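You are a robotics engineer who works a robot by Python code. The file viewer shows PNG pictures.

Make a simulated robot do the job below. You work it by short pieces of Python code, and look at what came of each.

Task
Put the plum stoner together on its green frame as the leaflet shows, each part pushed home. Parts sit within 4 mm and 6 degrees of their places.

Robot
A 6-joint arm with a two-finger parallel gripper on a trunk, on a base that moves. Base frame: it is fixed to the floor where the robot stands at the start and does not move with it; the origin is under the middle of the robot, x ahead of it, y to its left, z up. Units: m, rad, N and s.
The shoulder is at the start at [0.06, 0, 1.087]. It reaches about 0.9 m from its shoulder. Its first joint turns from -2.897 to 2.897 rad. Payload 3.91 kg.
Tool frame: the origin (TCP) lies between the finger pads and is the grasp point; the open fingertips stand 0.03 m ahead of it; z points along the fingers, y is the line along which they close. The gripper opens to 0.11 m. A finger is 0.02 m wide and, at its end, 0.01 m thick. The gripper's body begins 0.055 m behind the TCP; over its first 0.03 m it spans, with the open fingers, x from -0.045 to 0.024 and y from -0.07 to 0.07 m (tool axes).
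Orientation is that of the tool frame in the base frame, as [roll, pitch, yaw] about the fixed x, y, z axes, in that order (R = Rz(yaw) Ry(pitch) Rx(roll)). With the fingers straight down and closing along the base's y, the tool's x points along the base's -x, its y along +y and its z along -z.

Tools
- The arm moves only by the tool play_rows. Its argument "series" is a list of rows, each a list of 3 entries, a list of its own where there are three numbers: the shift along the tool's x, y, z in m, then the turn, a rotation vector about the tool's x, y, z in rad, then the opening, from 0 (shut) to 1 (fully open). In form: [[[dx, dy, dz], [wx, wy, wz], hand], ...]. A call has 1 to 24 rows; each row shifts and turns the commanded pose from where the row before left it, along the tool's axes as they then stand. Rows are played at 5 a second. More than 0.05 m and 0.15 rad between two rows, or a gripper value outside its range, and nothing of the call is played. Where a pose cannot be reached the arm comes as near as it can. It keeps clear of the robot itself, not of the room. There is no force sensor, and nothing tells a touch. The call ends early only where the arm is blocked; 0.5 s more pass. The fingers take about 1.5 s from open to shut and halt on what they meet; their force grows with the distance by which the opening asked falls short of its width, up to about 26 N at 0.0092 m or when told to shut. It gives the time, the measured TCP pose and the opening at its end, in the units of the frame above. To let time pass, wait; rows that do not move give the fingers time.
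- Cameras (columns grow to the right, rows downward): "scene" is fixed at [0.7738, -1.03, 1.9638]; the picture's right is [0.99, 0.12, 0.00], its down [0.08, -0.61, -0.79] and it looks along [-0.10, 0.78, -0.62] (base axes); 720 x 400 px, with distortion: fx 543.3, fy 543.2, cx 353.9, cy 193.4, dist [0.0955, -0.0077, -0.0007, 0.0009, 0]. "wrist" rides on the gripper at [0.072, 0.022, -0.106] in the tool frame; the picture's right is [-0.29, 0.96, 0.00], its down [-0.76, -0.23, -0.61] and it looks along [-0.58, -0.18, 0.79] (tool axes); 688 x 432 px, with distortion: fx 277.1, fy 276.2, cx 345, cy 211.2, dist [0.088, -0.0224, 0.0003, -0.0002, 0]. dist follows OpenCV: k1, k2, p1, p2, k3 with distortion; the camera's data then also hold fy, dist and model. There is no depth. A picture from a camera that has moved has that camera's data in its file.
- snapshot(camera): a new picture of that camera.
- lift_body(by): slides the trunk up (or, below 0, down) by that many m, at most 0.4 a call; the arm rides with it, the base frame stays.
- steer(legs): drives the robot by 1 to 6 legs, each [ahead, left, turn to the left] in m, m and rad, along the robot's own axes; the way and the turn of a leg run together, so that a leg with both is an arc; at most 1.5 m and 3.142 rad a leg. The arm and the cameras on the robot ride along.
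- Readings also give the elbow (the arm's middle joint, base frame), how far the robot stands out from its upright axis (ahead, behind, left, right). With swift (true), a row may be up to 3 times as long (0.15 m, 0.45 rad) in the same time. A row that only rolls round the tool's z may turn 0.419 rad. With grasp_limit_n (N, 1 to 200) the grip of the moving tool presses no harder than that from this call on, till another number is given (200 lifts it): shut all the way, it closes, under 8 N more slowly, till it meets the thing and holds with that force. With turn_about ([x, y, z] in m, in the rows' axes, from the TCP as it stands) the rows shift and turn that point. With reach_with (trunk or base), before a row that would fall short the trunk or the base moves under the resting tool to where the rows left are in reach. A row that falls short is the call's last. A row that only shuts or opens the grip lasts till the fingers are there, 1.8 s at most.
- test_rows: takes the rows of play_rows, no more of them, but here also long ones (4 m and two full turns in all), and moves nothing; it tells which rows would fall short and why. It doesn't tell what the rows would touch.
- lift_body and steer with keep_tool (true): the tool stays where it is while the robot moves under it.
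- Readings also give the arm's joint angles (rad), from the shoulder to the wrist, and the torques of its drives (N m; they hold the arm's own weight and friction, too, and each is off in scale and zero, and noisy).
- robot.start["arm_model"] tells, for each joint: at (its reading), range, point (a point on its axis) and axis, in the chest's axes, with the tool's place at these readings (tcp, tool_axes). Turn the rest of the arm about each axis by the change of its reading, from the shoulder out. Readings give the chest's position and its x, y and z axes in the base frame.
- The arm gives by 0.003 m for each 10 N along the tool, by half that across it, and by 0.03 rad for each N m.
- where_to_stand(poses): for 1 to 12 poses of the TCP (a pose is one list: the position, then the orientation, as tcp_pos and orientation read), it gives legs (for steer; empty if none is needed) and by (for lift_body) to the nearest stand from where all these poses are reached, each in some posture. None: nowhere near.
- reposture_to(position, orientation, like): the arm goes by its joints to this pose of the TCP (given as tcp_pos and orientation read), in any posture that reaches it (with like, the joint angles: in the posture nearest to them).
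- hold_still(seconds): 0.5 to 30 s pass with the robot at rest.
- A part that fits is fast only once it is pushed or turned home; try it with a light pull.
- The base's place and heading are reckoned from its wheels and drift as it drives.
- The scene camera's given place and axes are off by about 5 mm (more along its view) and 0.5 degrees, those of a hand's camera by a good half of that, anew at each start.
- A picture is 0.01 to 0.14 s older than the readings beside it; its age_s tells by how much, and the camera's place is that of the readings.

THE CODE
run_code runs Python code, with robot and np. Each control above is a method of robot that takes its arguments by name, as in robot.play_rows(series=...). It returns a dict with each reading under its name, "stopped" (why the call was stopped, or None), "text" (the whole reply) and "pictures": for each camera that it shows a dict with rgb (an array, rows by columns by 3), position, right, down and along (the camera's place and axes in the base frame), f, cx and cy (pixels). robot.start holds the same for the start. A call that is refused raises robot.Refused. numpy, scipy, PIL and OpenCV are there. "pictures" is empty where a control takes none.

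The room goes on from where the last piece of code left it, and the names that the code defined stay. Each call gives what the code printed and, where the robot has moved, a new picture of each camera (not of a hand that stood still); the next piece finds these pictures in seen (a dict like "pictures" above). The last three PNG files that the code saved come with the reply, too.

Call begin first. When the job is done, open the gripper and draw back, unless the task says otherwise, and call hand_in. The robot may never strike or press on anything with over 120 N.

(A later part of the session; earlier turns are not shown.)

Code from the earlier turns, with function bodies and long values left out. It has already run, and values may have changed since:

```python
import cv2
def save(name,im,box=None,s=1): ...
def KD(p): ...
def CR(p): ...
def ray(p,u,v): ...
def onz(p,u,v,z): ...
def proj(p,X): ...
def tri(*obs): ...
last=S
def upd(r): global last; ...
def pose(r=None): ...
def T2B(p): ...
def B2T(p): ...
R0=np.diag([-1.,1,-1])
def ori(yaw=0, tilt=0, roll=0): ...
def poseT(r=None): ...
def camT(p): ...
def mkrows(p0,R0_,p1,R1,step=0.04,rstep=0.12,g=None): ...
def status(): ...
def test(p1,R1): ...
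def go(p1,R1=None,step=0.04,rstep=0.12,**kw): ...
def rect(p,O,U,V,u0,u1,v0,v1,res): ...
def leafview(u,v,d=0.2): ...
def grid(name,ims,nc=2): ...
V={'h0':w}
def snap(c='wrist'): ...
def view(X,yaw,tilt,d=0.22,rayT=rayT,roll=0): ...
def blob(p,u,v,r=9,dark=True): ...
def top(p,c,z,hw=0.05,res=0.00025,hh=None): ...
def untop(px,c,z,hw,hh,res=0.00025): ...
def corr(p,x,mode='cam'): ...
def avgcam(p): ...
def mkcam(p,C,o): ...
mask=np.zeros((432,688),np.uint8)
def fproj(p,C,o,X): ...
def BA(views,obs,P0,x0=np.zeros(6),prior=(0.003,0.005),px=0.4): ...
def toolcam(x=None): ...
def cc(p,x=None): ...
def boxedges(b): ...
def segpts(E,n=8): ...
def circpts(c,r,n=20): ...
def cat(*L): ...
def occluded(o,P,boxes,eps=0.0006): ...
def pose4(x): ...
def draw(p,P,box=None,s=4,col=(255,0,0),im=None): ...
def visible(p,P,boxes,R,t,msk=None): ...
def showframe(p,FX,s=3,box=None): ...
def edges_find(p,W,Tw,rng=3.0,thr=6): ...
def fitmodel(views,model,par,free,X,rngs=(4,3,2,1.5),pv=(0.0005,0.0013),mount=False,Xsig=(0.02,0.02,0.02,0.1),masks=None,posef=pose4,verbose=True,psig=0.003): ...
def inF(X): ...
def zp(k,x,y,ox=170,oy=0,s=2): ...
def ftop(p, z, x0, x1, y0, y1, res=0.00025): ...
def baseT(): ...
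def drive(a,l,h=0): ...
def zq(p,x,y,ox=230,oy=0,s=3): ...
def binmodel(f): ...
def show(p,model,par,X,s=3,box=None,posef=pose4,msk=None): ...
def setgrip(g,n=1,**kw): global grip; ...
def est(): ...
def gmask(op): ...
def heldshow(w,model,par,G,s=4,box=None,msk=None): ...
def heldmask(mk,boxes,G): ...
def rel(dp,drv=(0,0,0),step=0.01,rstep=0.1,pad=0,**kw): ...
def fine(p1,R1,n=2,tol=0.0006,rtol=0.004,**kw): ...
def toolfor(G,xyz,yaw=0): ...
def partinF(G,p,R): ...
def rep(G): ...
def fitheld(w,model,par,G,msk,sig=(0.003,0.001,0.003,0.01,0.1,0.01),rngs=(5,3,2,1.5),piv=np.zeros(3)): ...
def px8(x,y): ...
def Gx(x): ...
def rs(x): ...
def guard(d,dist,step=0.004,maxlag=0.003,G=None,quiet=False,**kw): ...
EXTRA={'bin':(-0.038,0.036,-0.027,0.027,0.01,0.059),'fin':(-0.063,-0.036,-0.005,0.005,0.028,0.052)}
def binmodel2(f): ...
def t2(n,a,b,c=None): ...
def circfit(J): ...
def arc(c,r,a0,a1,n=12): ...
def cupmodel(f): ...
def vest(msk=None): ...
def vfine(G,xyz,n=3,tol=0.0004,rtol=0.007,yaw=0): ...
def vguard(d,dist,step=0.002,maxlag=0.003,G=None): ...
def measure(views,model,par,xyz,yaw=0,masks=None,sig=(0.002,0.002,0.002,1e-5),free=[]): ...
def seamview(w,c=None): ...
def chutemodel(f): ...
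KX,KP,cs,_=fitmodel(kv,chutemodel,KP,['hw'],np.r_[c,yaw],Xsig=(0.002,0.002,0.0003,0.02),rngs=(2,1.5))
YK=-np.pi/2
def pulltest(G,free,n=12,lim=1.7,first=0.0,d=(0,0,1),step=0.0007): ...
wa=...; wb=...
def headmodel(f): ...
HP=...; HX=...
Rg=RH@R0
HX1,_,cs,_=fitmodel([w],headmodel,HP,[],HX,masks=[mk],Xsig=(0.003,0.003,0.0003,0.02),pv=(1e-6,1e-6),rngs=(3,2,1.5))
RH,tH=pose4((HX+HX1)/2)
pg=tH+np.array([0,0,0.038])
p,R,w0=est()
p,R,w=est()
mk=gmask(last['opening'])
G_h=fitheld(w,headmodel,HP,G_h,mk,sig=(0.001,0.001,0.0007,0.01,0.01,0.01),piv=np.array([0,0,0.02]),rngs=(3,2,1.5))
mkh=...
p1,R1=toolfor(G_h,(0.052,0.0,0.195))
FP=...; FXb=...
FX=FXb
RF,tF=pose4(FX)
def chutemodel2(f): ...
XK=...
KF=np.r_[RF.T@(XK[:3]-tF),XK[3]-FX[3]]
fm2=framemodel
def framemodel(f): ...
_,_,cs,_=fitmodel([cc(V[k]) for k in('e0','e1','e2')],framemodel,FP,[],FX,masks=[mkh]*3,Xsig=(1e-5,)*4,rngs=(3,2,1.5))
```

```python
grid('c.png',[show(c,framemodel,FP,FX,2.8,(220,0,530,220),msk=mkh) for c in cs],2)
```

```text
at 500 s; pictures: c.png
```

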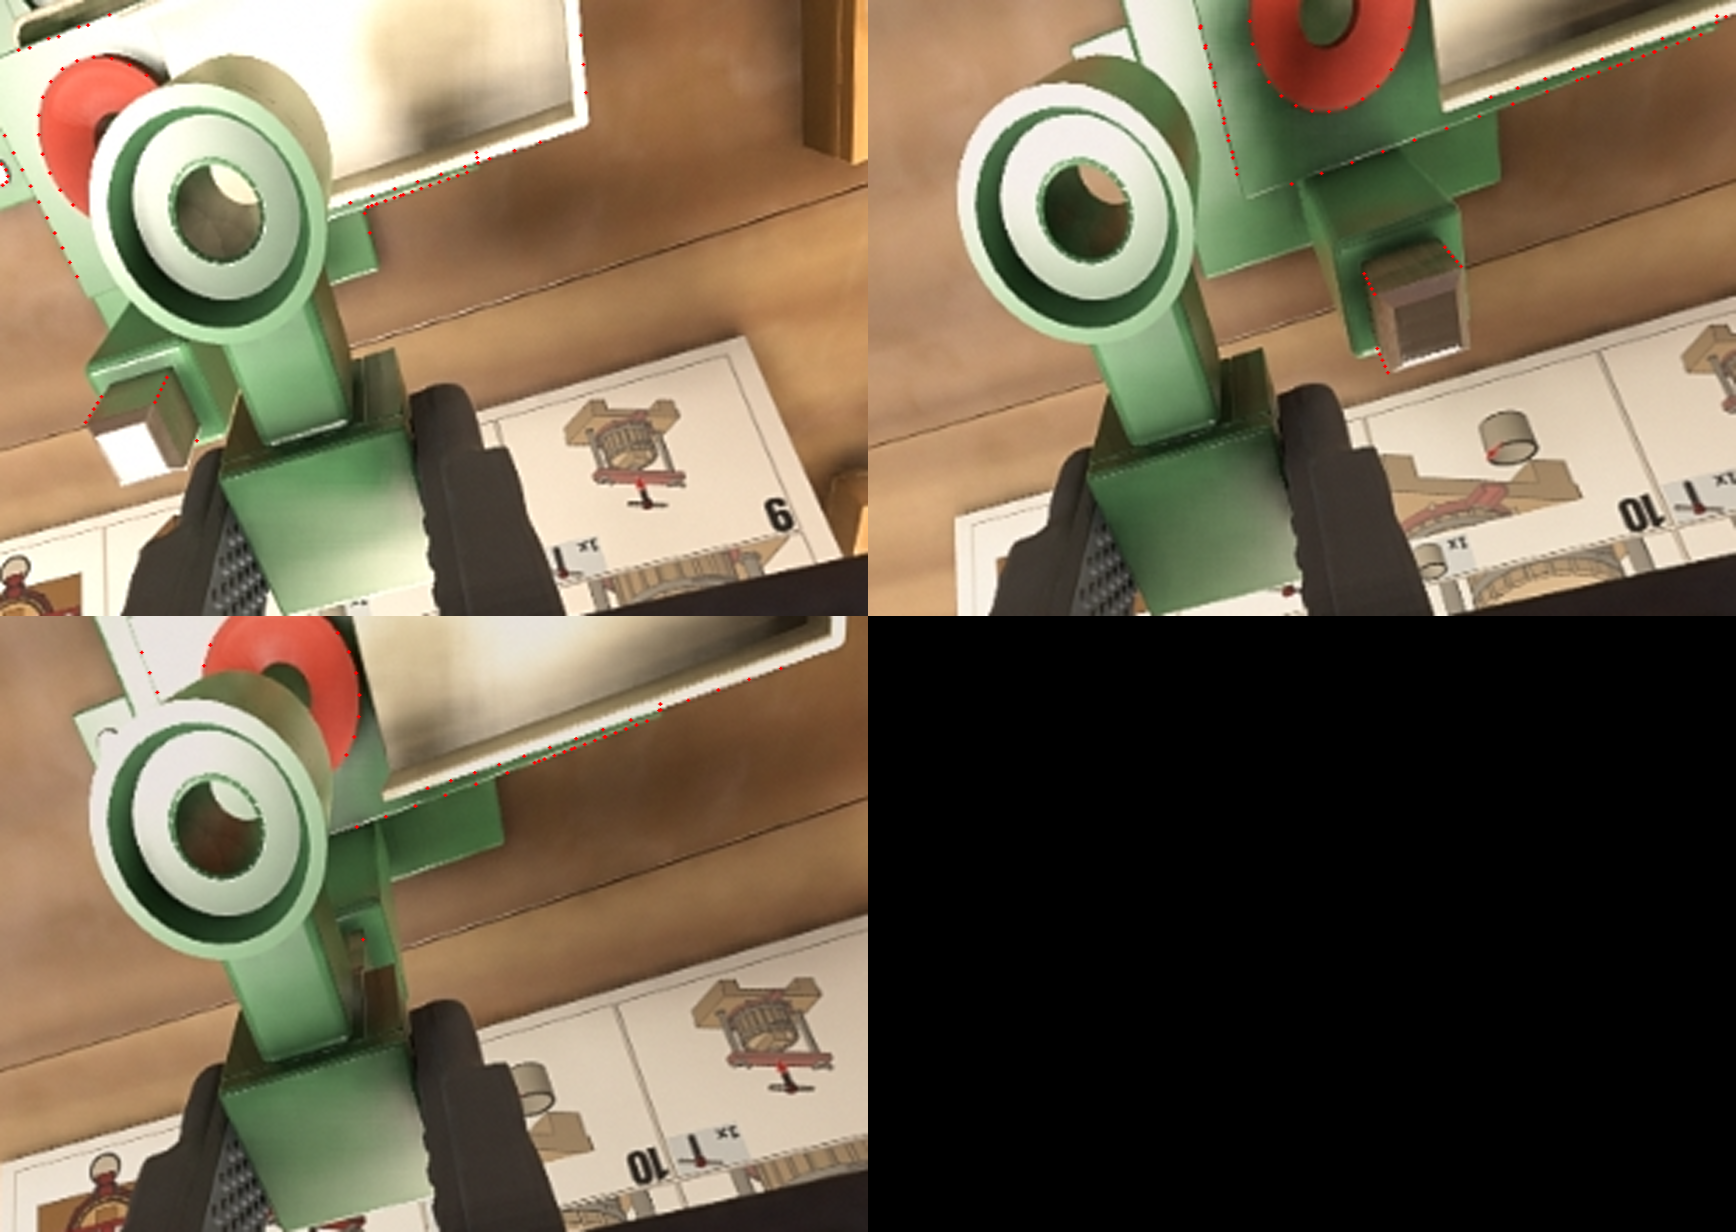

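```python
p,R,w=vfine(G_h,(0.052,0,0.186),n=4)
ok,p,R,w=vguard([0,0,-1],0.038,0.002,0.004,G_h)
save('a.png',show(w,framemodel,FP,FX,3.5,(220,0,560,230),msk=mkh))
```

```text
part [ 52.4   0.7 194.6] [ 0.03 -0.18 -0.37]
  part [ 51.3  -0.7 187.2] [ 0.06 -0.13 -0.38]
  part [ 52.1  -0.2 185.4] [ 0.08 -0.13 -0.34]
cmd 2.0 lag 1.1 part [ 51.6   0.1 184.4] [ 0.1 -0.2 -0.4] tq [0.1, -24.7, 0.1, -5.8, 0.0, 0.0, -0.0] 0.0318
cmd 4.0 lag 1.1 part [ 52.4  -0.6 182.5] [ 0.  -0.1 -0.4] tq [0.4, -24.7, -0.0, -6.0, 0.0, -0.0, -0.0] 0.0318
cmd 6.0 lag 1.4 part [ 52.1  -0.5 180.7] [ 0.  -0.2 -0.4] tq [0.1, -24.5, 0.0, -5.7, 0.0, 0.0, -0.0] 0.0318
cmd 8.0 lag 1.3 part [ 51.7  -0.4 178.6] [ 0.  -0.1 -0.4] tq [0.1, -24.6, 0.0, -5.7, 0.0, 0.0, -0.0] 0.0318
cmd 10.0 lag 1.4 part [ 52.   -0.2 176.8] [ 0.1 -0.2 -0.4] tq [0.6, -25.3, 0.0, -5.7, 0.0, 0.0, -0.1] 0.0318
cmd 12.0 lag 1.2 part [ 52.   -0.5 174.6] [ 0.1 -0.1 -0.4] tq [-0.3, -25.4, 0.0, -5.7, -0.0, 0.0, 0.0] 0.0318
cmd 14.0 lag 1.3 part [ 52.4  -0.4 172.6] [ 0.1 -0.1 -0.4] tq [1.3, -24.4, 0.0, -5.6, -0.1, -0.1, -0.1] 0.0318
cmd 16.0 lag 1.1 part [ 52.1  -0.4 170.5] [ 0.  -0.2 -0.4] tq [0.3, -24.7, 0.1, -5.7, -0.0, 0.0, -0.1] 0.0318
cmd 18.0 lag 1.9 part [ 52.5  -0.3 169.3] [-0.4 -0.  -0.3] tq [1.1, -25.1, -0.0, -5.9, -0.3, -0.3, 0.0] 0.0318
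cmd 20.0 lag 2.4 part [ 51.9  -0.3 167.8] [-0.2 -0.1 -0.4] tq [1.3, -24.5, 0.0, -5.8, -0.5, -0.4, 0.0] 0.0318
cmd 22.0 lag 3.0 part [ 52.   -0.2 166.3] [-0.3 -0.1 -0.4] tq [1.3, -22.6, 0.1, -5.5, -0.4, -0.5, 0.0] 0.0318
cmd 24.0 lag 3.5 part [ 52.1  -0.1 164.9] [-0.3 -0.1 -0.4] tq [1.4, -21.2, 0.0, -5.0, -0.3, -0.5, -0.0] 0.0318
cmd 26.0 lag 3.5 part [ 51.8  -0.  162.9] [-0.3 -0.1 -0.4] tq [1.4, -22.7, 0.0, -5.5, -0.3, -0.4, -0.0] 0.0318
cmd 28.0 lag 2.5 part [ 51.9  -0.2 159.9] [-0.3 -0.1 -0.4] tq [1.6, -22.6, -0.0, -5.4, -0.3, -0.2, -0.0] 0.0318
cmd 30.0 lag 3.6 part [ 51.9  -0.2 159. ] [-0.3 -0.2 -0.4] tq [1.6, -21.4, 0.0, -4.9, -0.3, -0.3, -0.0] 0.0318
cmd 32.0 lag 5.7 part [ 51.8   0.  159.1] [-0.4 -0.2 -0.4] tq [1.4, -19.3, 0.0, -4.1, -0.3, -0.4, -0.0] 0.0318
guard halt
at 511 s; pictures: scene, wrist, a.png
```

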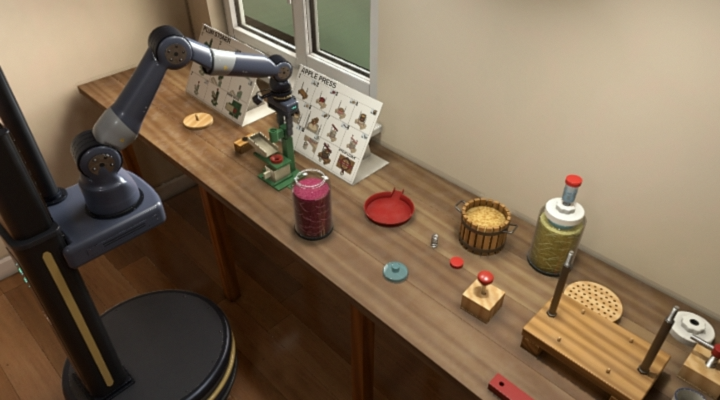

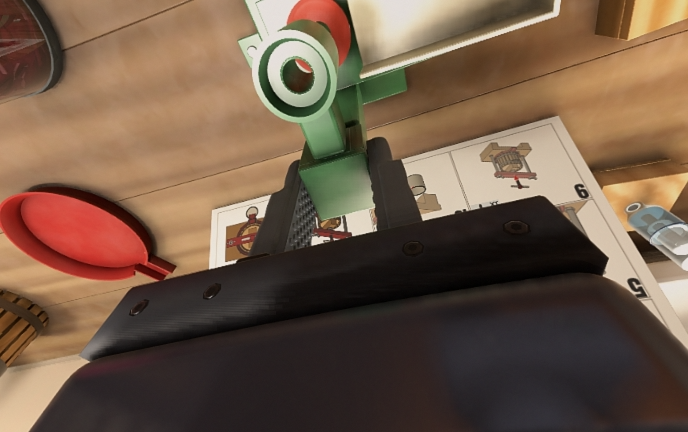

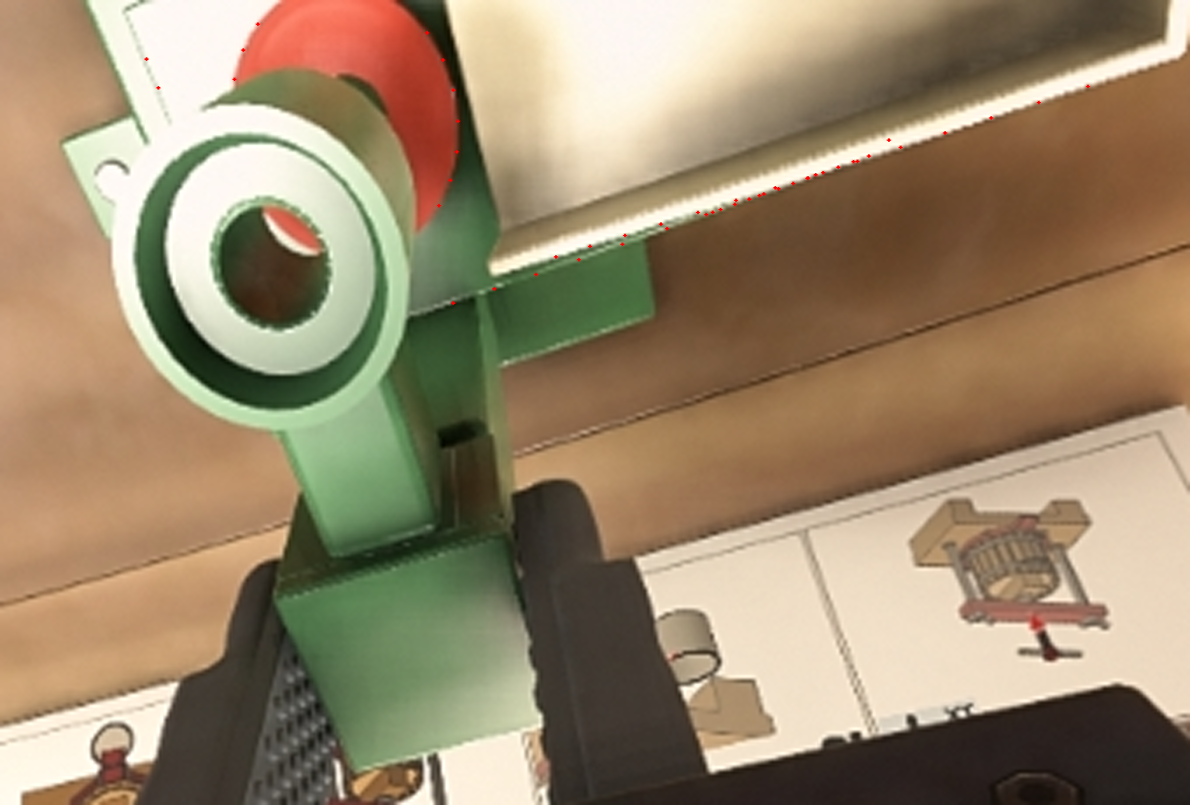

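```python
ok,p,R,w=vguard([0,0,-1],0.009,0.0015,0.0065,G_h)
save('a.png',show(w,framemodel,FP,FX,5,(250,60,430,230),msk=mkh))
save('b.png',snap('scene')['rgb'],(250,90,320,170),10)
```

```text
cmd 1.5 lag 0.8 part [ 51.9  -0.1 158.3] [-0.3 -0.2 -0.3] tq [1.5, -18.1, 0.0, -3.7, -0.3, -0.5, -0.0] 0.0318
cmd 3.0 lag 1.5 part [ 51.9  -0.2 157.5] [-0.3 -0.2 -0.3] tq [1.5, -16.8, 0.1, -3.3, -0.3, -0.5, -0.0] 0.0318
cmd 4.5 lag 0.2 part [ 51.8  -0.2 154.8] [-0.3 -0.3 -0.4] tq [1.4, -18.4, 0.0, -3.8, -0.3, -0.5, -0.0] 0.0318
cmd 6.0 lag 0.0 part [ 51.9  -0.2 153.1] [-0.3 -0.3 -0.3] tq [1.4, -18.3, 0.1, -3.8, -0.3, -0.5, -0.0] 0.0318
cmd 7.5 lag 0.3 part [ 51.9  -0.2 151.9] [-0.3 -0.2 -0.3] tq [1.5, -18.4, 0.0, -3.9, -0.3, -0.4, -0.0] 0.0318
cmd 9.0 lag 0.2 part [ 51.9  -0.1 150.3] [-0.3 -0.3 -0.3] tq [1.5, -18.3, -0.0, -3.8, -0.3, -0.4, -0.0] 0.0318
at 514 s; pictures: scene, wrist, a.png, b.png
```

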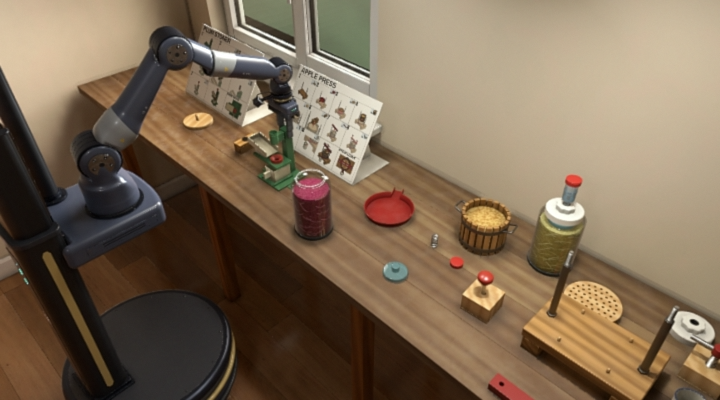

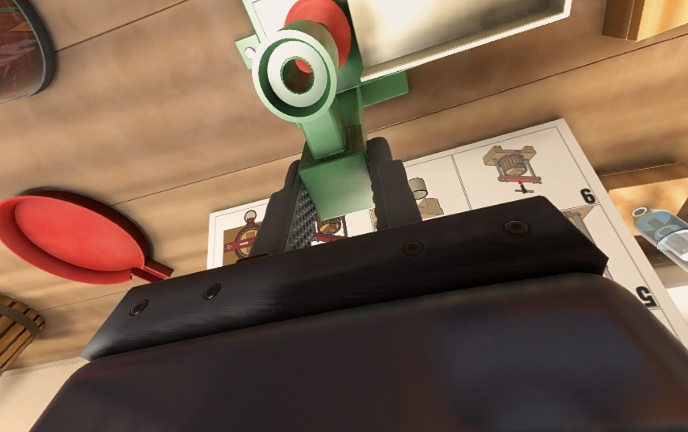

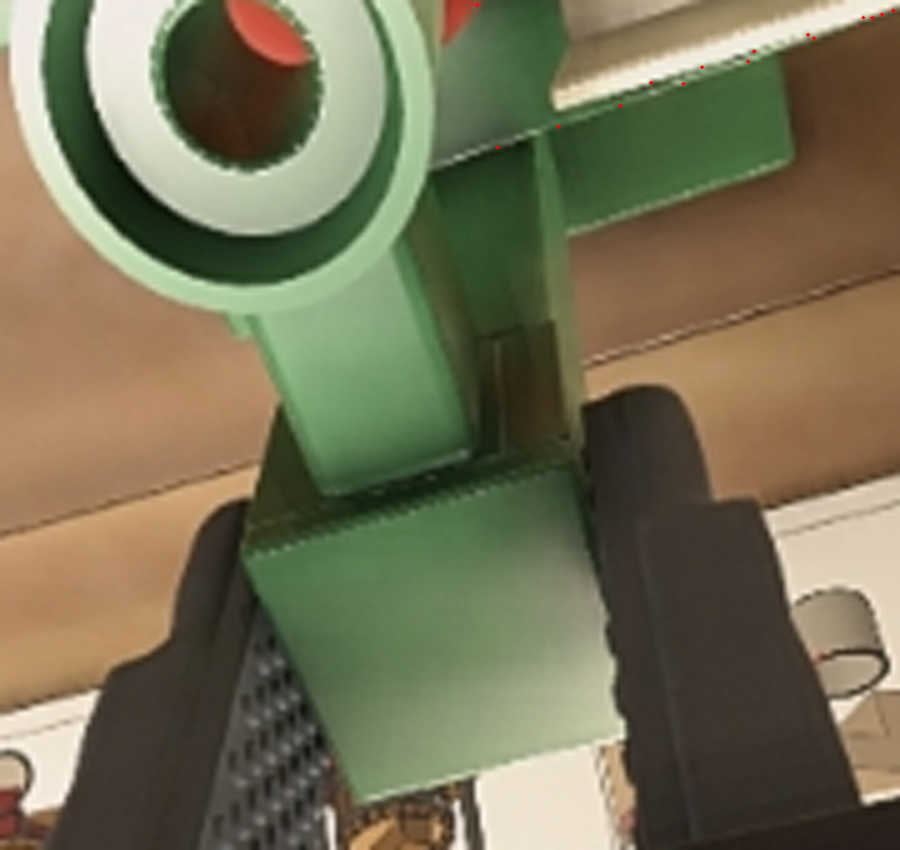

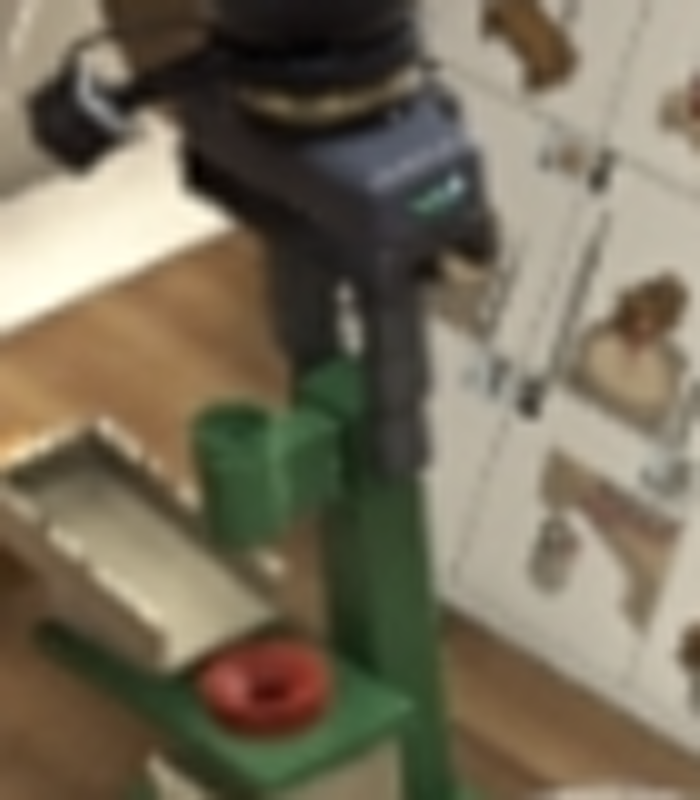

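```python
ok,p,R,w=vguard([0,0,-1],0.012,0.0015,0.0055,G_h)
mk=gmask(last['opening'])
G3=fitheld(w,headmodel,HP,G_h,mk,sig=(0.001,0.001,0.002,0.01,0.01,0.01),piv=np.array([0,0,0.02]),rngs=(3,2,1.5))
save('a.png',heldshow(w,headmodel,HP,G_h,4.5,(240,10,430,230),mk))
```

```text
cmd 1.5 lag 1.4 part [ 51.9  -0.  150.1] [-0.3 -0.2 -0.3] tq [1.5, -16.5, 0.0, -3.5, -0.3, -0.4, -0.0] 0.0318
cmd 3.0 lag 2.9 part [ 51.8   0.  150.2] [-0.3 -0.3 -0.3] tq [1.6, -15.7, -0.0, -3.0, -0.3, -0.4, -0.0] 0.0318
cmd 4.5 lag 4.3 part [ 51.8  -0.  150.1] [-0.3 -0.2 -0.4] tq [1.6, -12.5, 0.0, -2.1, -0.3, -0.5, -0.1] 0.0318
cmd 6.0 lag 5.8 part [ 51.8  -0.  150. ] [-0.3 -0.2 -0.4] tq [1.5, -11.8, 0.0, -1.7, -0.3, -0.5, -0.0] 0.0318
guard halt
X [ 0.0001  0.     -0.0003  0.0001 -0.0003  0.0013] +- [0.0001 0.0005 0.0002 0.0087 0.0045 0.0081] n [64] rms 0.37
at 516 s; pictures: scene, wrist, a.png
```

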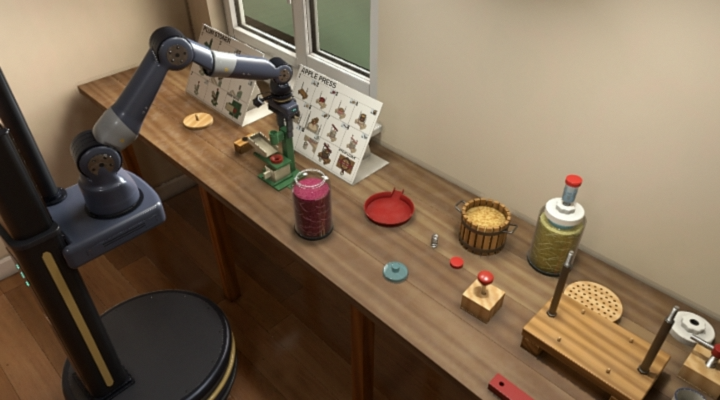

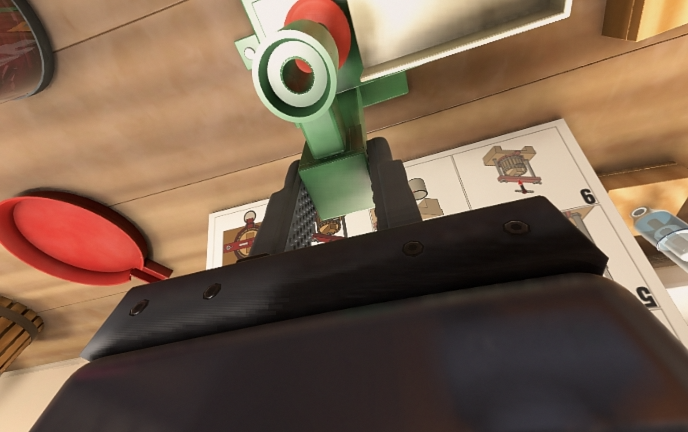

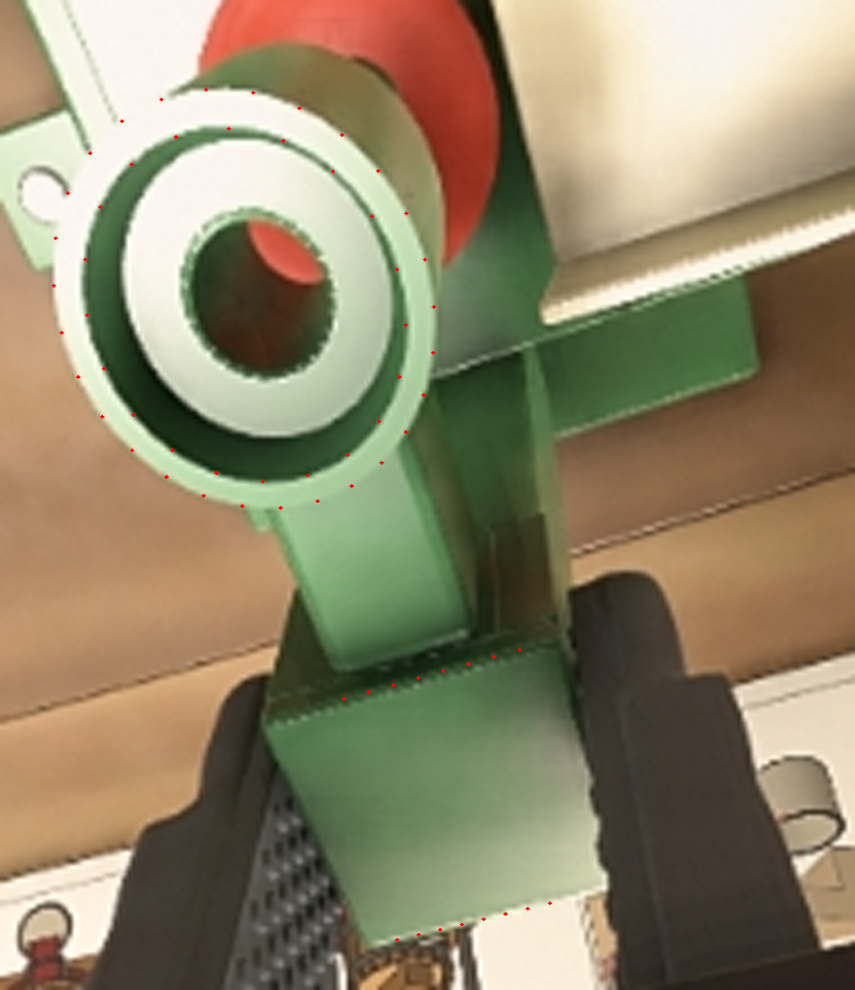

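```python
res_,tot=pulltest(G_h,-24.7,first=0.008,lim=1.6,step=0.0006,n=14)
if res_:
    rel([0,0,-0.0015],pad=1)
    setgrip(0.5,1);setgrip(0.5,2)
    rel([0,0,0.06],step=0.015)
    EXTRA['head']=(0.036,0.068,-0.016,0.016,0.15,0.184);EXTRA['tube']=(-0.012,0.04,-0.012,0.012,0.15,0.192)
    grip=1.0
    go(tF+RF@[-0.02,0.0,0.26],ori(0,10));CURMASK=mask;p,R,wa=vest()
    go(tF+RF@[-0.03,0.07,0.24],ori(-45,35));p,R,wb=vest();status()
    X=measure([wa,wb],headmodel,HP,(0.052,0,0.150),sig=(0.002,0.002,0.002,0.02))
    grid('a.png',[show(c,headmodel,HP,X,4,(230,0,470,240)) for c in(wa,wb)],2)
```

```text
up 0.6 part [ 51.8  -0.  150.1] [-0.3 -0.1 -0.4] [1.4, -24.5, 0.0, -5.4, -0.4, -0.2, 0.0]
up 1.2 part [ 51.8  -0.  150.1] [-0.3 -0.1 -0.4] [1.5, -23.3, 0.0, -5.5, -0.4, -0.2, -0.0]
up 1.8 part [ 51.8  -0.  150.1] [-0.3 -0.1 -0.4] [1.5, -23.3, 0.1, -5.4, -0.4, -0.2, -0.0]
up 2.4 part [ 51.8  -0.  150.1] [-0.3 -0.1 -0.4] [1.4, -24.8, 0.0, -6.0, -0.4, -0.2, -0.0]
up 3.0 part [ 51.8  -0.1 150.1] [-0.3 -0.1 -0.4] [1.4, -26.7, 0.1, -6.7, -0.4, -0.2, -0.0]
holds
opening 0.0548
opening 0.0548
go err mm [-0.5782 -0.161   0.4732] deg [-0.2592  0.0301  0.1602]
go err mm [-0.8169 -0.687   0.1732] deg [ 0.1061 -0.1985 -0.0214]
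t 526.3 tcpT [0.5623 0.086  1.0404] z [ 0.4083 -0.4042 -0.8185] y [0.7074 0.7068 0.0038] open 0.1099 q [-0.04, 0.452, 0.0, 1.738, -0.752, 0.628, 1.333]
in frame mm [ 51.5   0.  149.1] yaw -0.8
at 526 s; pictures: scene, wrist, a.png
```

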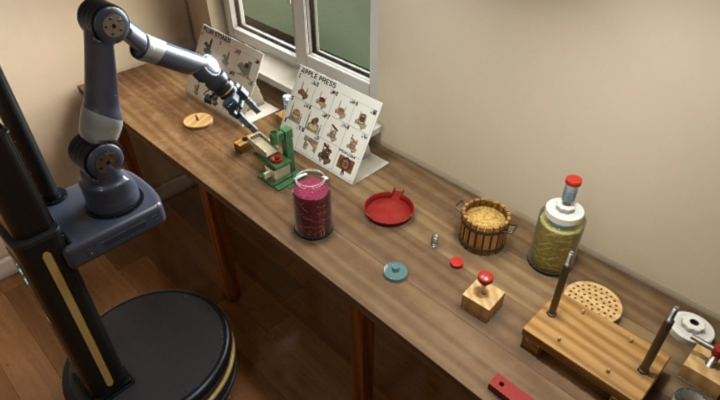

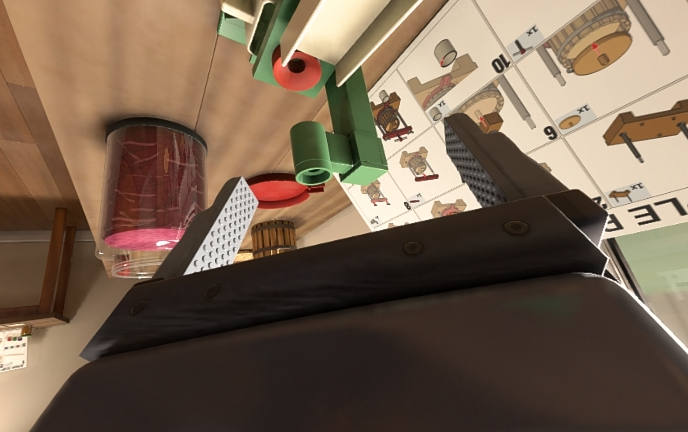

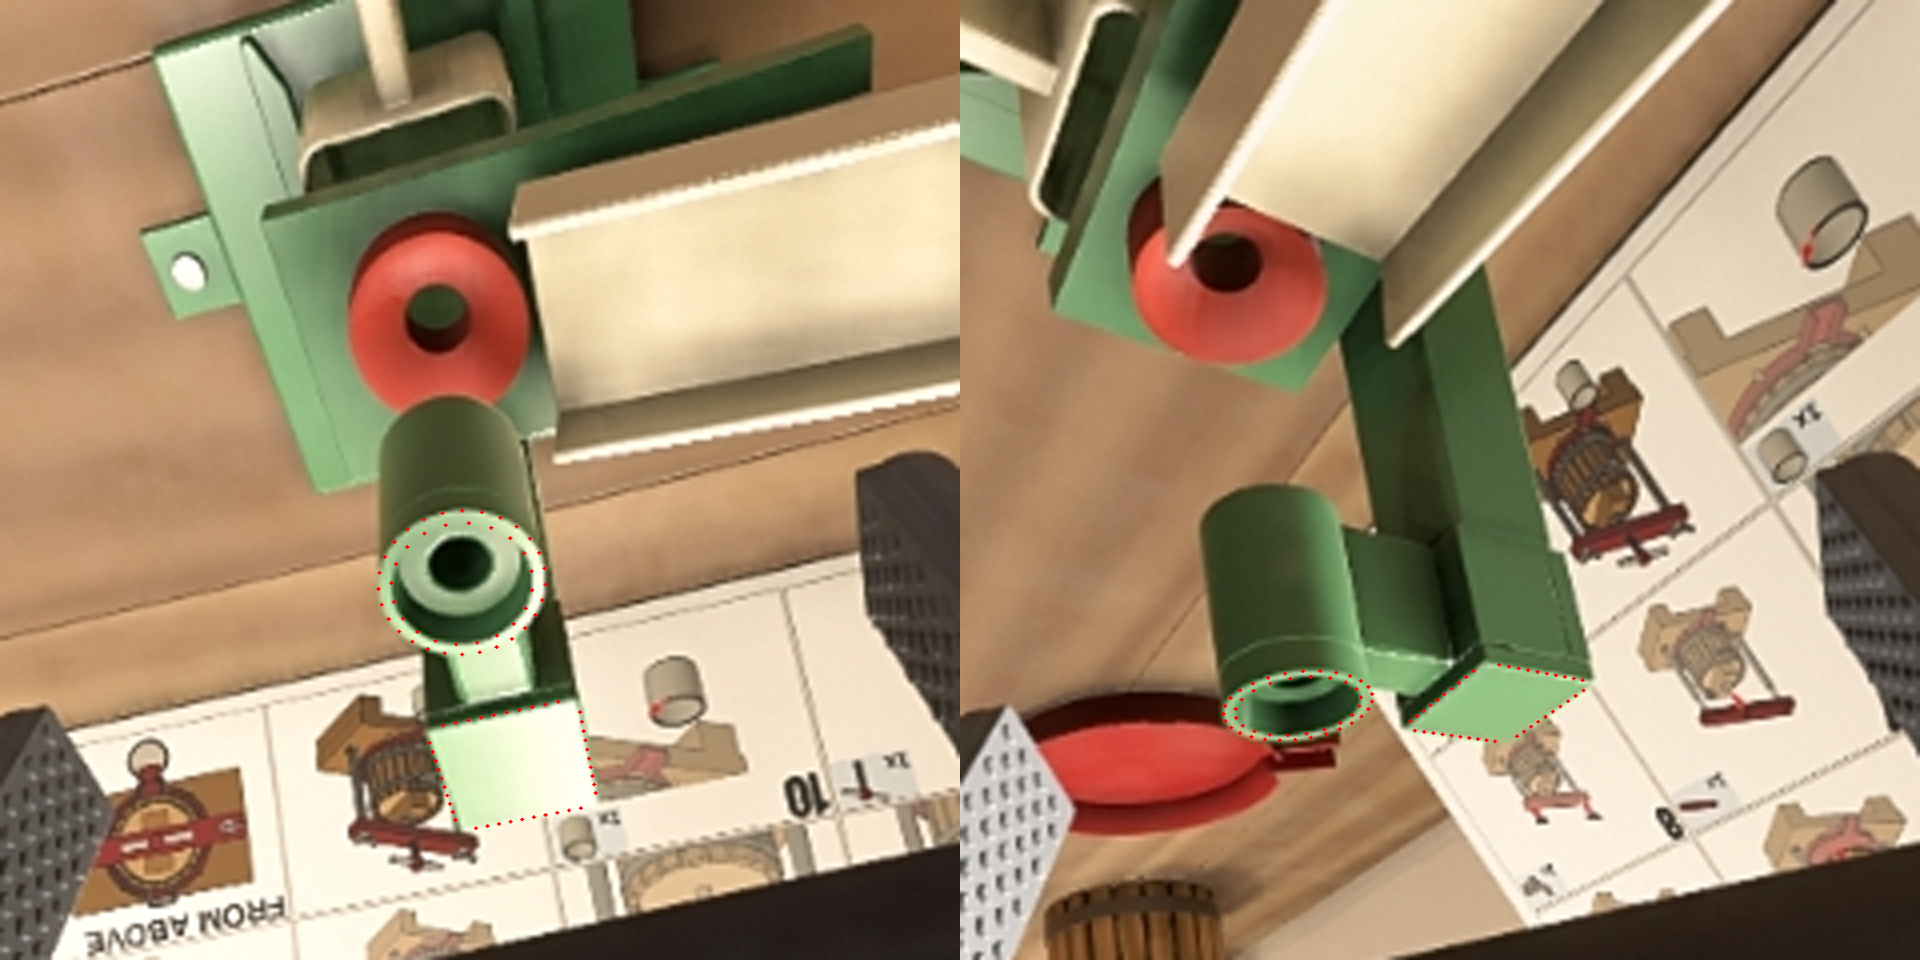

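```python
HF=np.array([0.0518,0,0.1495,0.0])
fm3=framemodel
def framemodel(f):
    P,T,B=fm3(f);Ph,Th,_=headmodel(HP);R_,t_=pose4(HF)
    B=[b for b in B if b is not EXTRA['head'] and b is not EXTRA['tube']]+[(0.0361,0.0675,-0.0157,0.0157,0.15,0.1837),(0,0.04,-0.008,0.008,0.15,0.178),(-0.0105,0.0105,-0.0105,0.0105,0.15,0.19),(-0.0135,0.0135,-0.005,0.005,0.15,0.183),(-0.005,0.005,-0.0135,0.0135,0.15,0.183)]
    if 'spring' in EXTRA: B.append(EXTRA['spring'])
    return np.vstack([P,Ph@R_.T+t_]),np.vstack([T,Th@R_.T]),B
b=baseT()
go([b[0]+0.44,b[1]-0.03,1.17],ori(0,0))
r=upd(robot.steer(legs=[[0.01,-0.72,0]]));print(baseT());status()
V['s4']=snap();save('a.png',seamview(cc(V['s4'])))
```

```text
go err mm [ 2.5278  0.6927 -0.5   ] deg [ 0.2058 -0.0574 -0.0805]
[ 0.0043 -0.5436 -0.052 ]
t 533.2 tcpT [ 0.4429 -0.5802  1.1694] z [ 0.      0.0026 -1.    ] y [0.0104 0.9999 0.0026] open 0.1099 q [0.038, 0.215, 0.0, 1.487, 0.005, 1.438, -0.08]
at 533 s; pictures: scene, wrist, a.png
```

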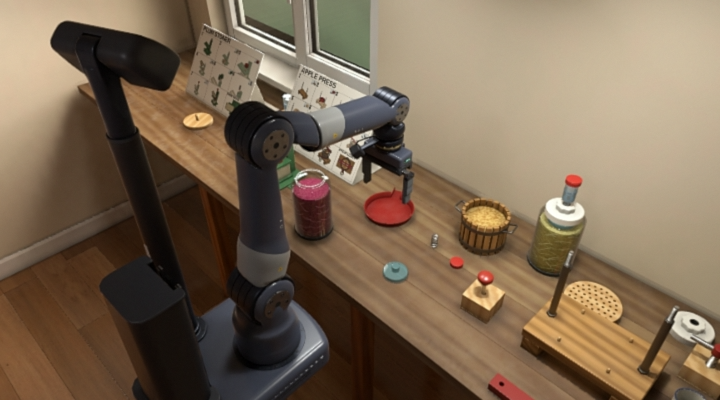

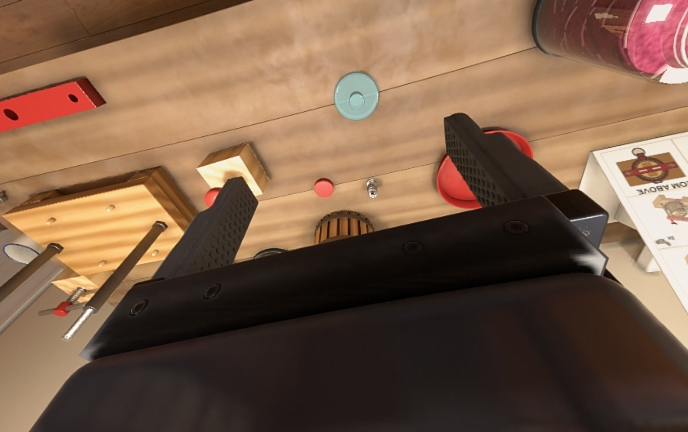

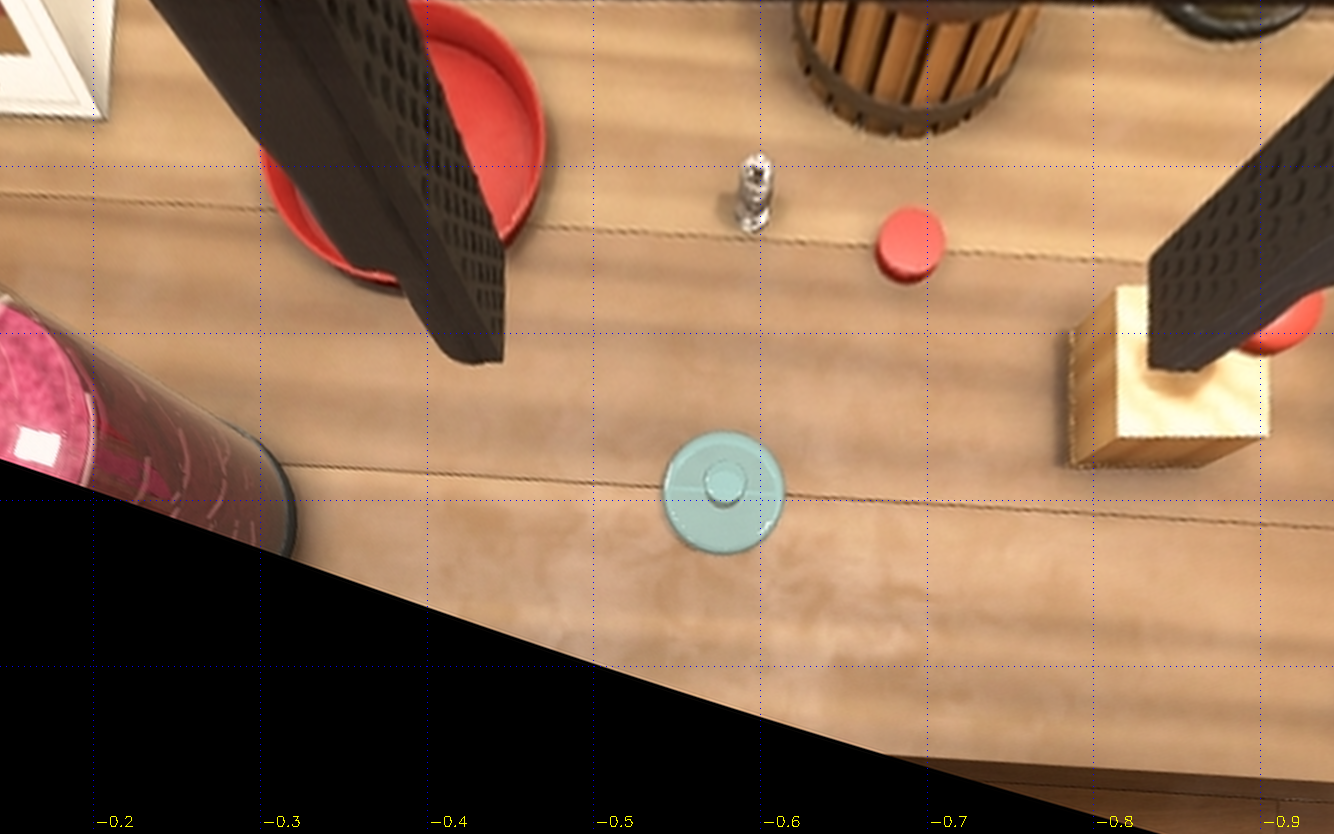

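```python
SP=np.array([0.669,-0.596,0.825])
grip=0.55
go([0.60,-0.58,1.02],ori(0,15))
V['p0']=view(SP,15,35,0.21);status()
V['p1']=view(SP,-40,35,0.21);status()
V['p2']=view(SP,-35,0,0.21);status()
V['p3']=view(SP,-35,10,0.18);status()
grid('a.png',[cv2.resize(V['p%d'%k]['rgb'][55:165,295:395],None,fx=7,fy=7,interpolation=cv2.INTER_CUBIC) for k in range(4)],2)
```

```text
go err mm [-0.9605  0.1299  0.3   ] deg [ 0.0883  0.103  -0.1144]
go err mm [0.2783 0.8972 1.278 ] deg [ 0.2719  0.1827 -0.082 ]
t 536.3 tcpT [ 0.6284 -0.6103  0.9113] z [ 0.5516  0.1516 -0.8202] y [-0.2574  0.9663  0.0054] open 0.0606 q [0.157, 0.857, 0.0, 1.546, 0.986, 0.321, -1.353]
go err mm [ 0.9494 -1.0837 -1.122 ] deg [-0.1706 -0.5394  0.4226]
t 539.3 tcpT [ 0.634  -0.5724  0.9089] z [ 0.4498 -0.3678 -0.8139] y [0.6371 0.7708 0.0037] open 0.0606 q [-0.159, 0.894, 0.0, 1.477, -0.984, 0.52, 1.614]
go err mm [ 0.777  -1.6772  0.45  ] deg [ 0.0381  0.1133 -0.1456]
t 541.0 tcpT [ 0.6782 -0.6086  0.92  ] z [-0.002   0.0007 -1.    ] y [ 0.5757  0.8177 -0.0006] open 0.0606 q [0.047, 1.105, 0.0, 0.843, 0.002, 1.196, 0.515]
go err mm [-0.6342  1.3096 -0.7496] deg [-0.1351  0.0622 -0.2288]
t 541.8 tcpT [ 0.6726 -0.6058  0.8929] z [ 0.1408 -0.1025 -0.9847] y [ 0.5768  0.8169 -0.0026] open 0.0606 q [0.012, 1.058, 0.0, 1.04, -0.119, 0.897, 0.618]
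at 542 s; pictures: scene, wrist, a.png
```

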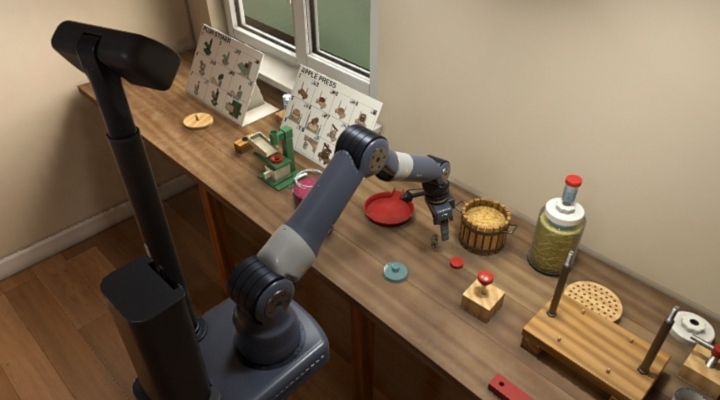

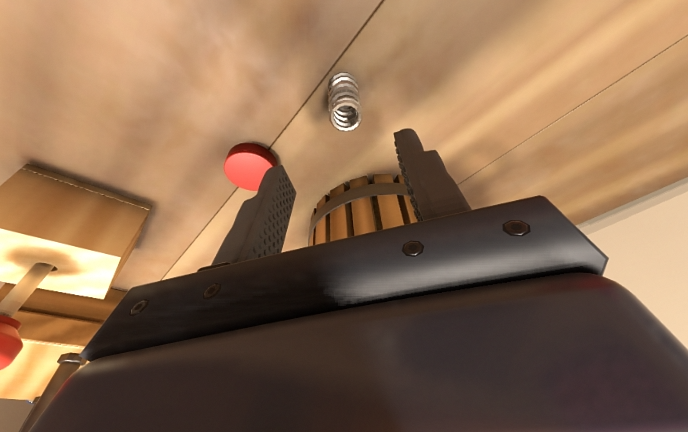

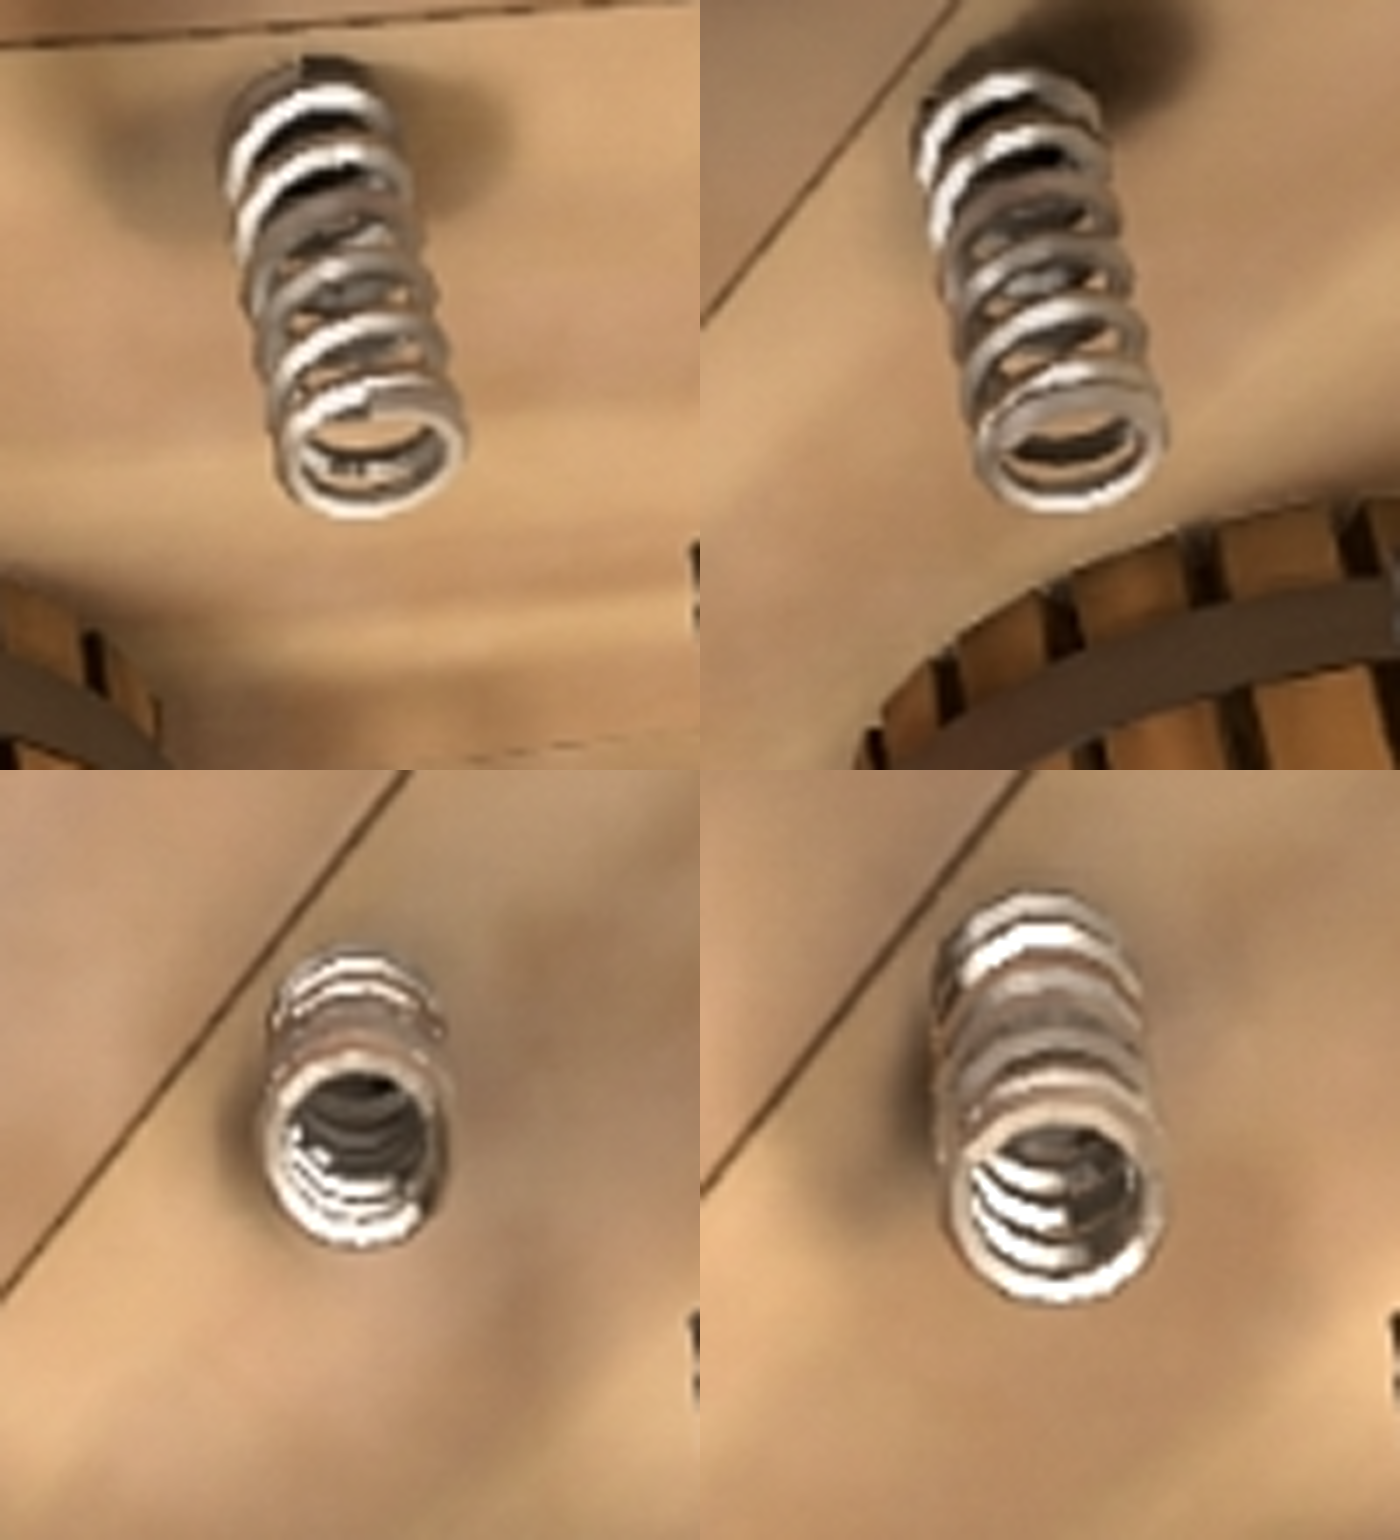

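```python
pv_=[cc(V['p%d'%k]) for k in range(4)]
tp=[(375,457),(375,454),(356,381),(357,432)]
X,e=tri(*[zq(p,x,y,295,55,7) for p,(x,y) in zip(pv_,tp)]);print(X,e*1000)
SPP=dict(r=0.0095,h=X[2]-0.7998-0.001,ri=0.0068)
def springmodel(f):
    P,T=cat(arc((0,0,f['h']),f['r'],-80,80,16),circpts((0,0,f['h']),f['ri'],20))
    return P,T,[]
SX,SPP,cs,_=fitmodel(pv_,springmodel,SPP,['r','h','ri'],[X[0],X[1],0.7998,np.radians(-30)],masks=[gmask(0.06)]*4,Xsig=(0.001,0.001,0.0001,1e-5),rngs=(1.5,1.2),psig=0.001)
ims=[]
for c in cs:
    a=show(c,springmodel,SPP,SX,7,(295,55,395,165),msk=gmask(0.06))
    ims.append(draw(c,circpts(SX[:3]+[0,0,0.001],SPP['r'])[0],(295,55,395,165),7,(0,0,255),a))
grid('a.png',ims,2)
```

```text
[ 0.6705 -0.5939  0.8405] [0.5535 0.3937 1.1603 0.8333]
X [ 0.6706 -0.5946  0.7998 -0.5236] +- [0.0004 0.0003 0.0001 0.    ] n [34, 32, 35, 35] rms 0.5
{'r': 0.0088, 'h': 0.0392, 'ri': 0.0069}
at 542 s; pictures: a.png
```

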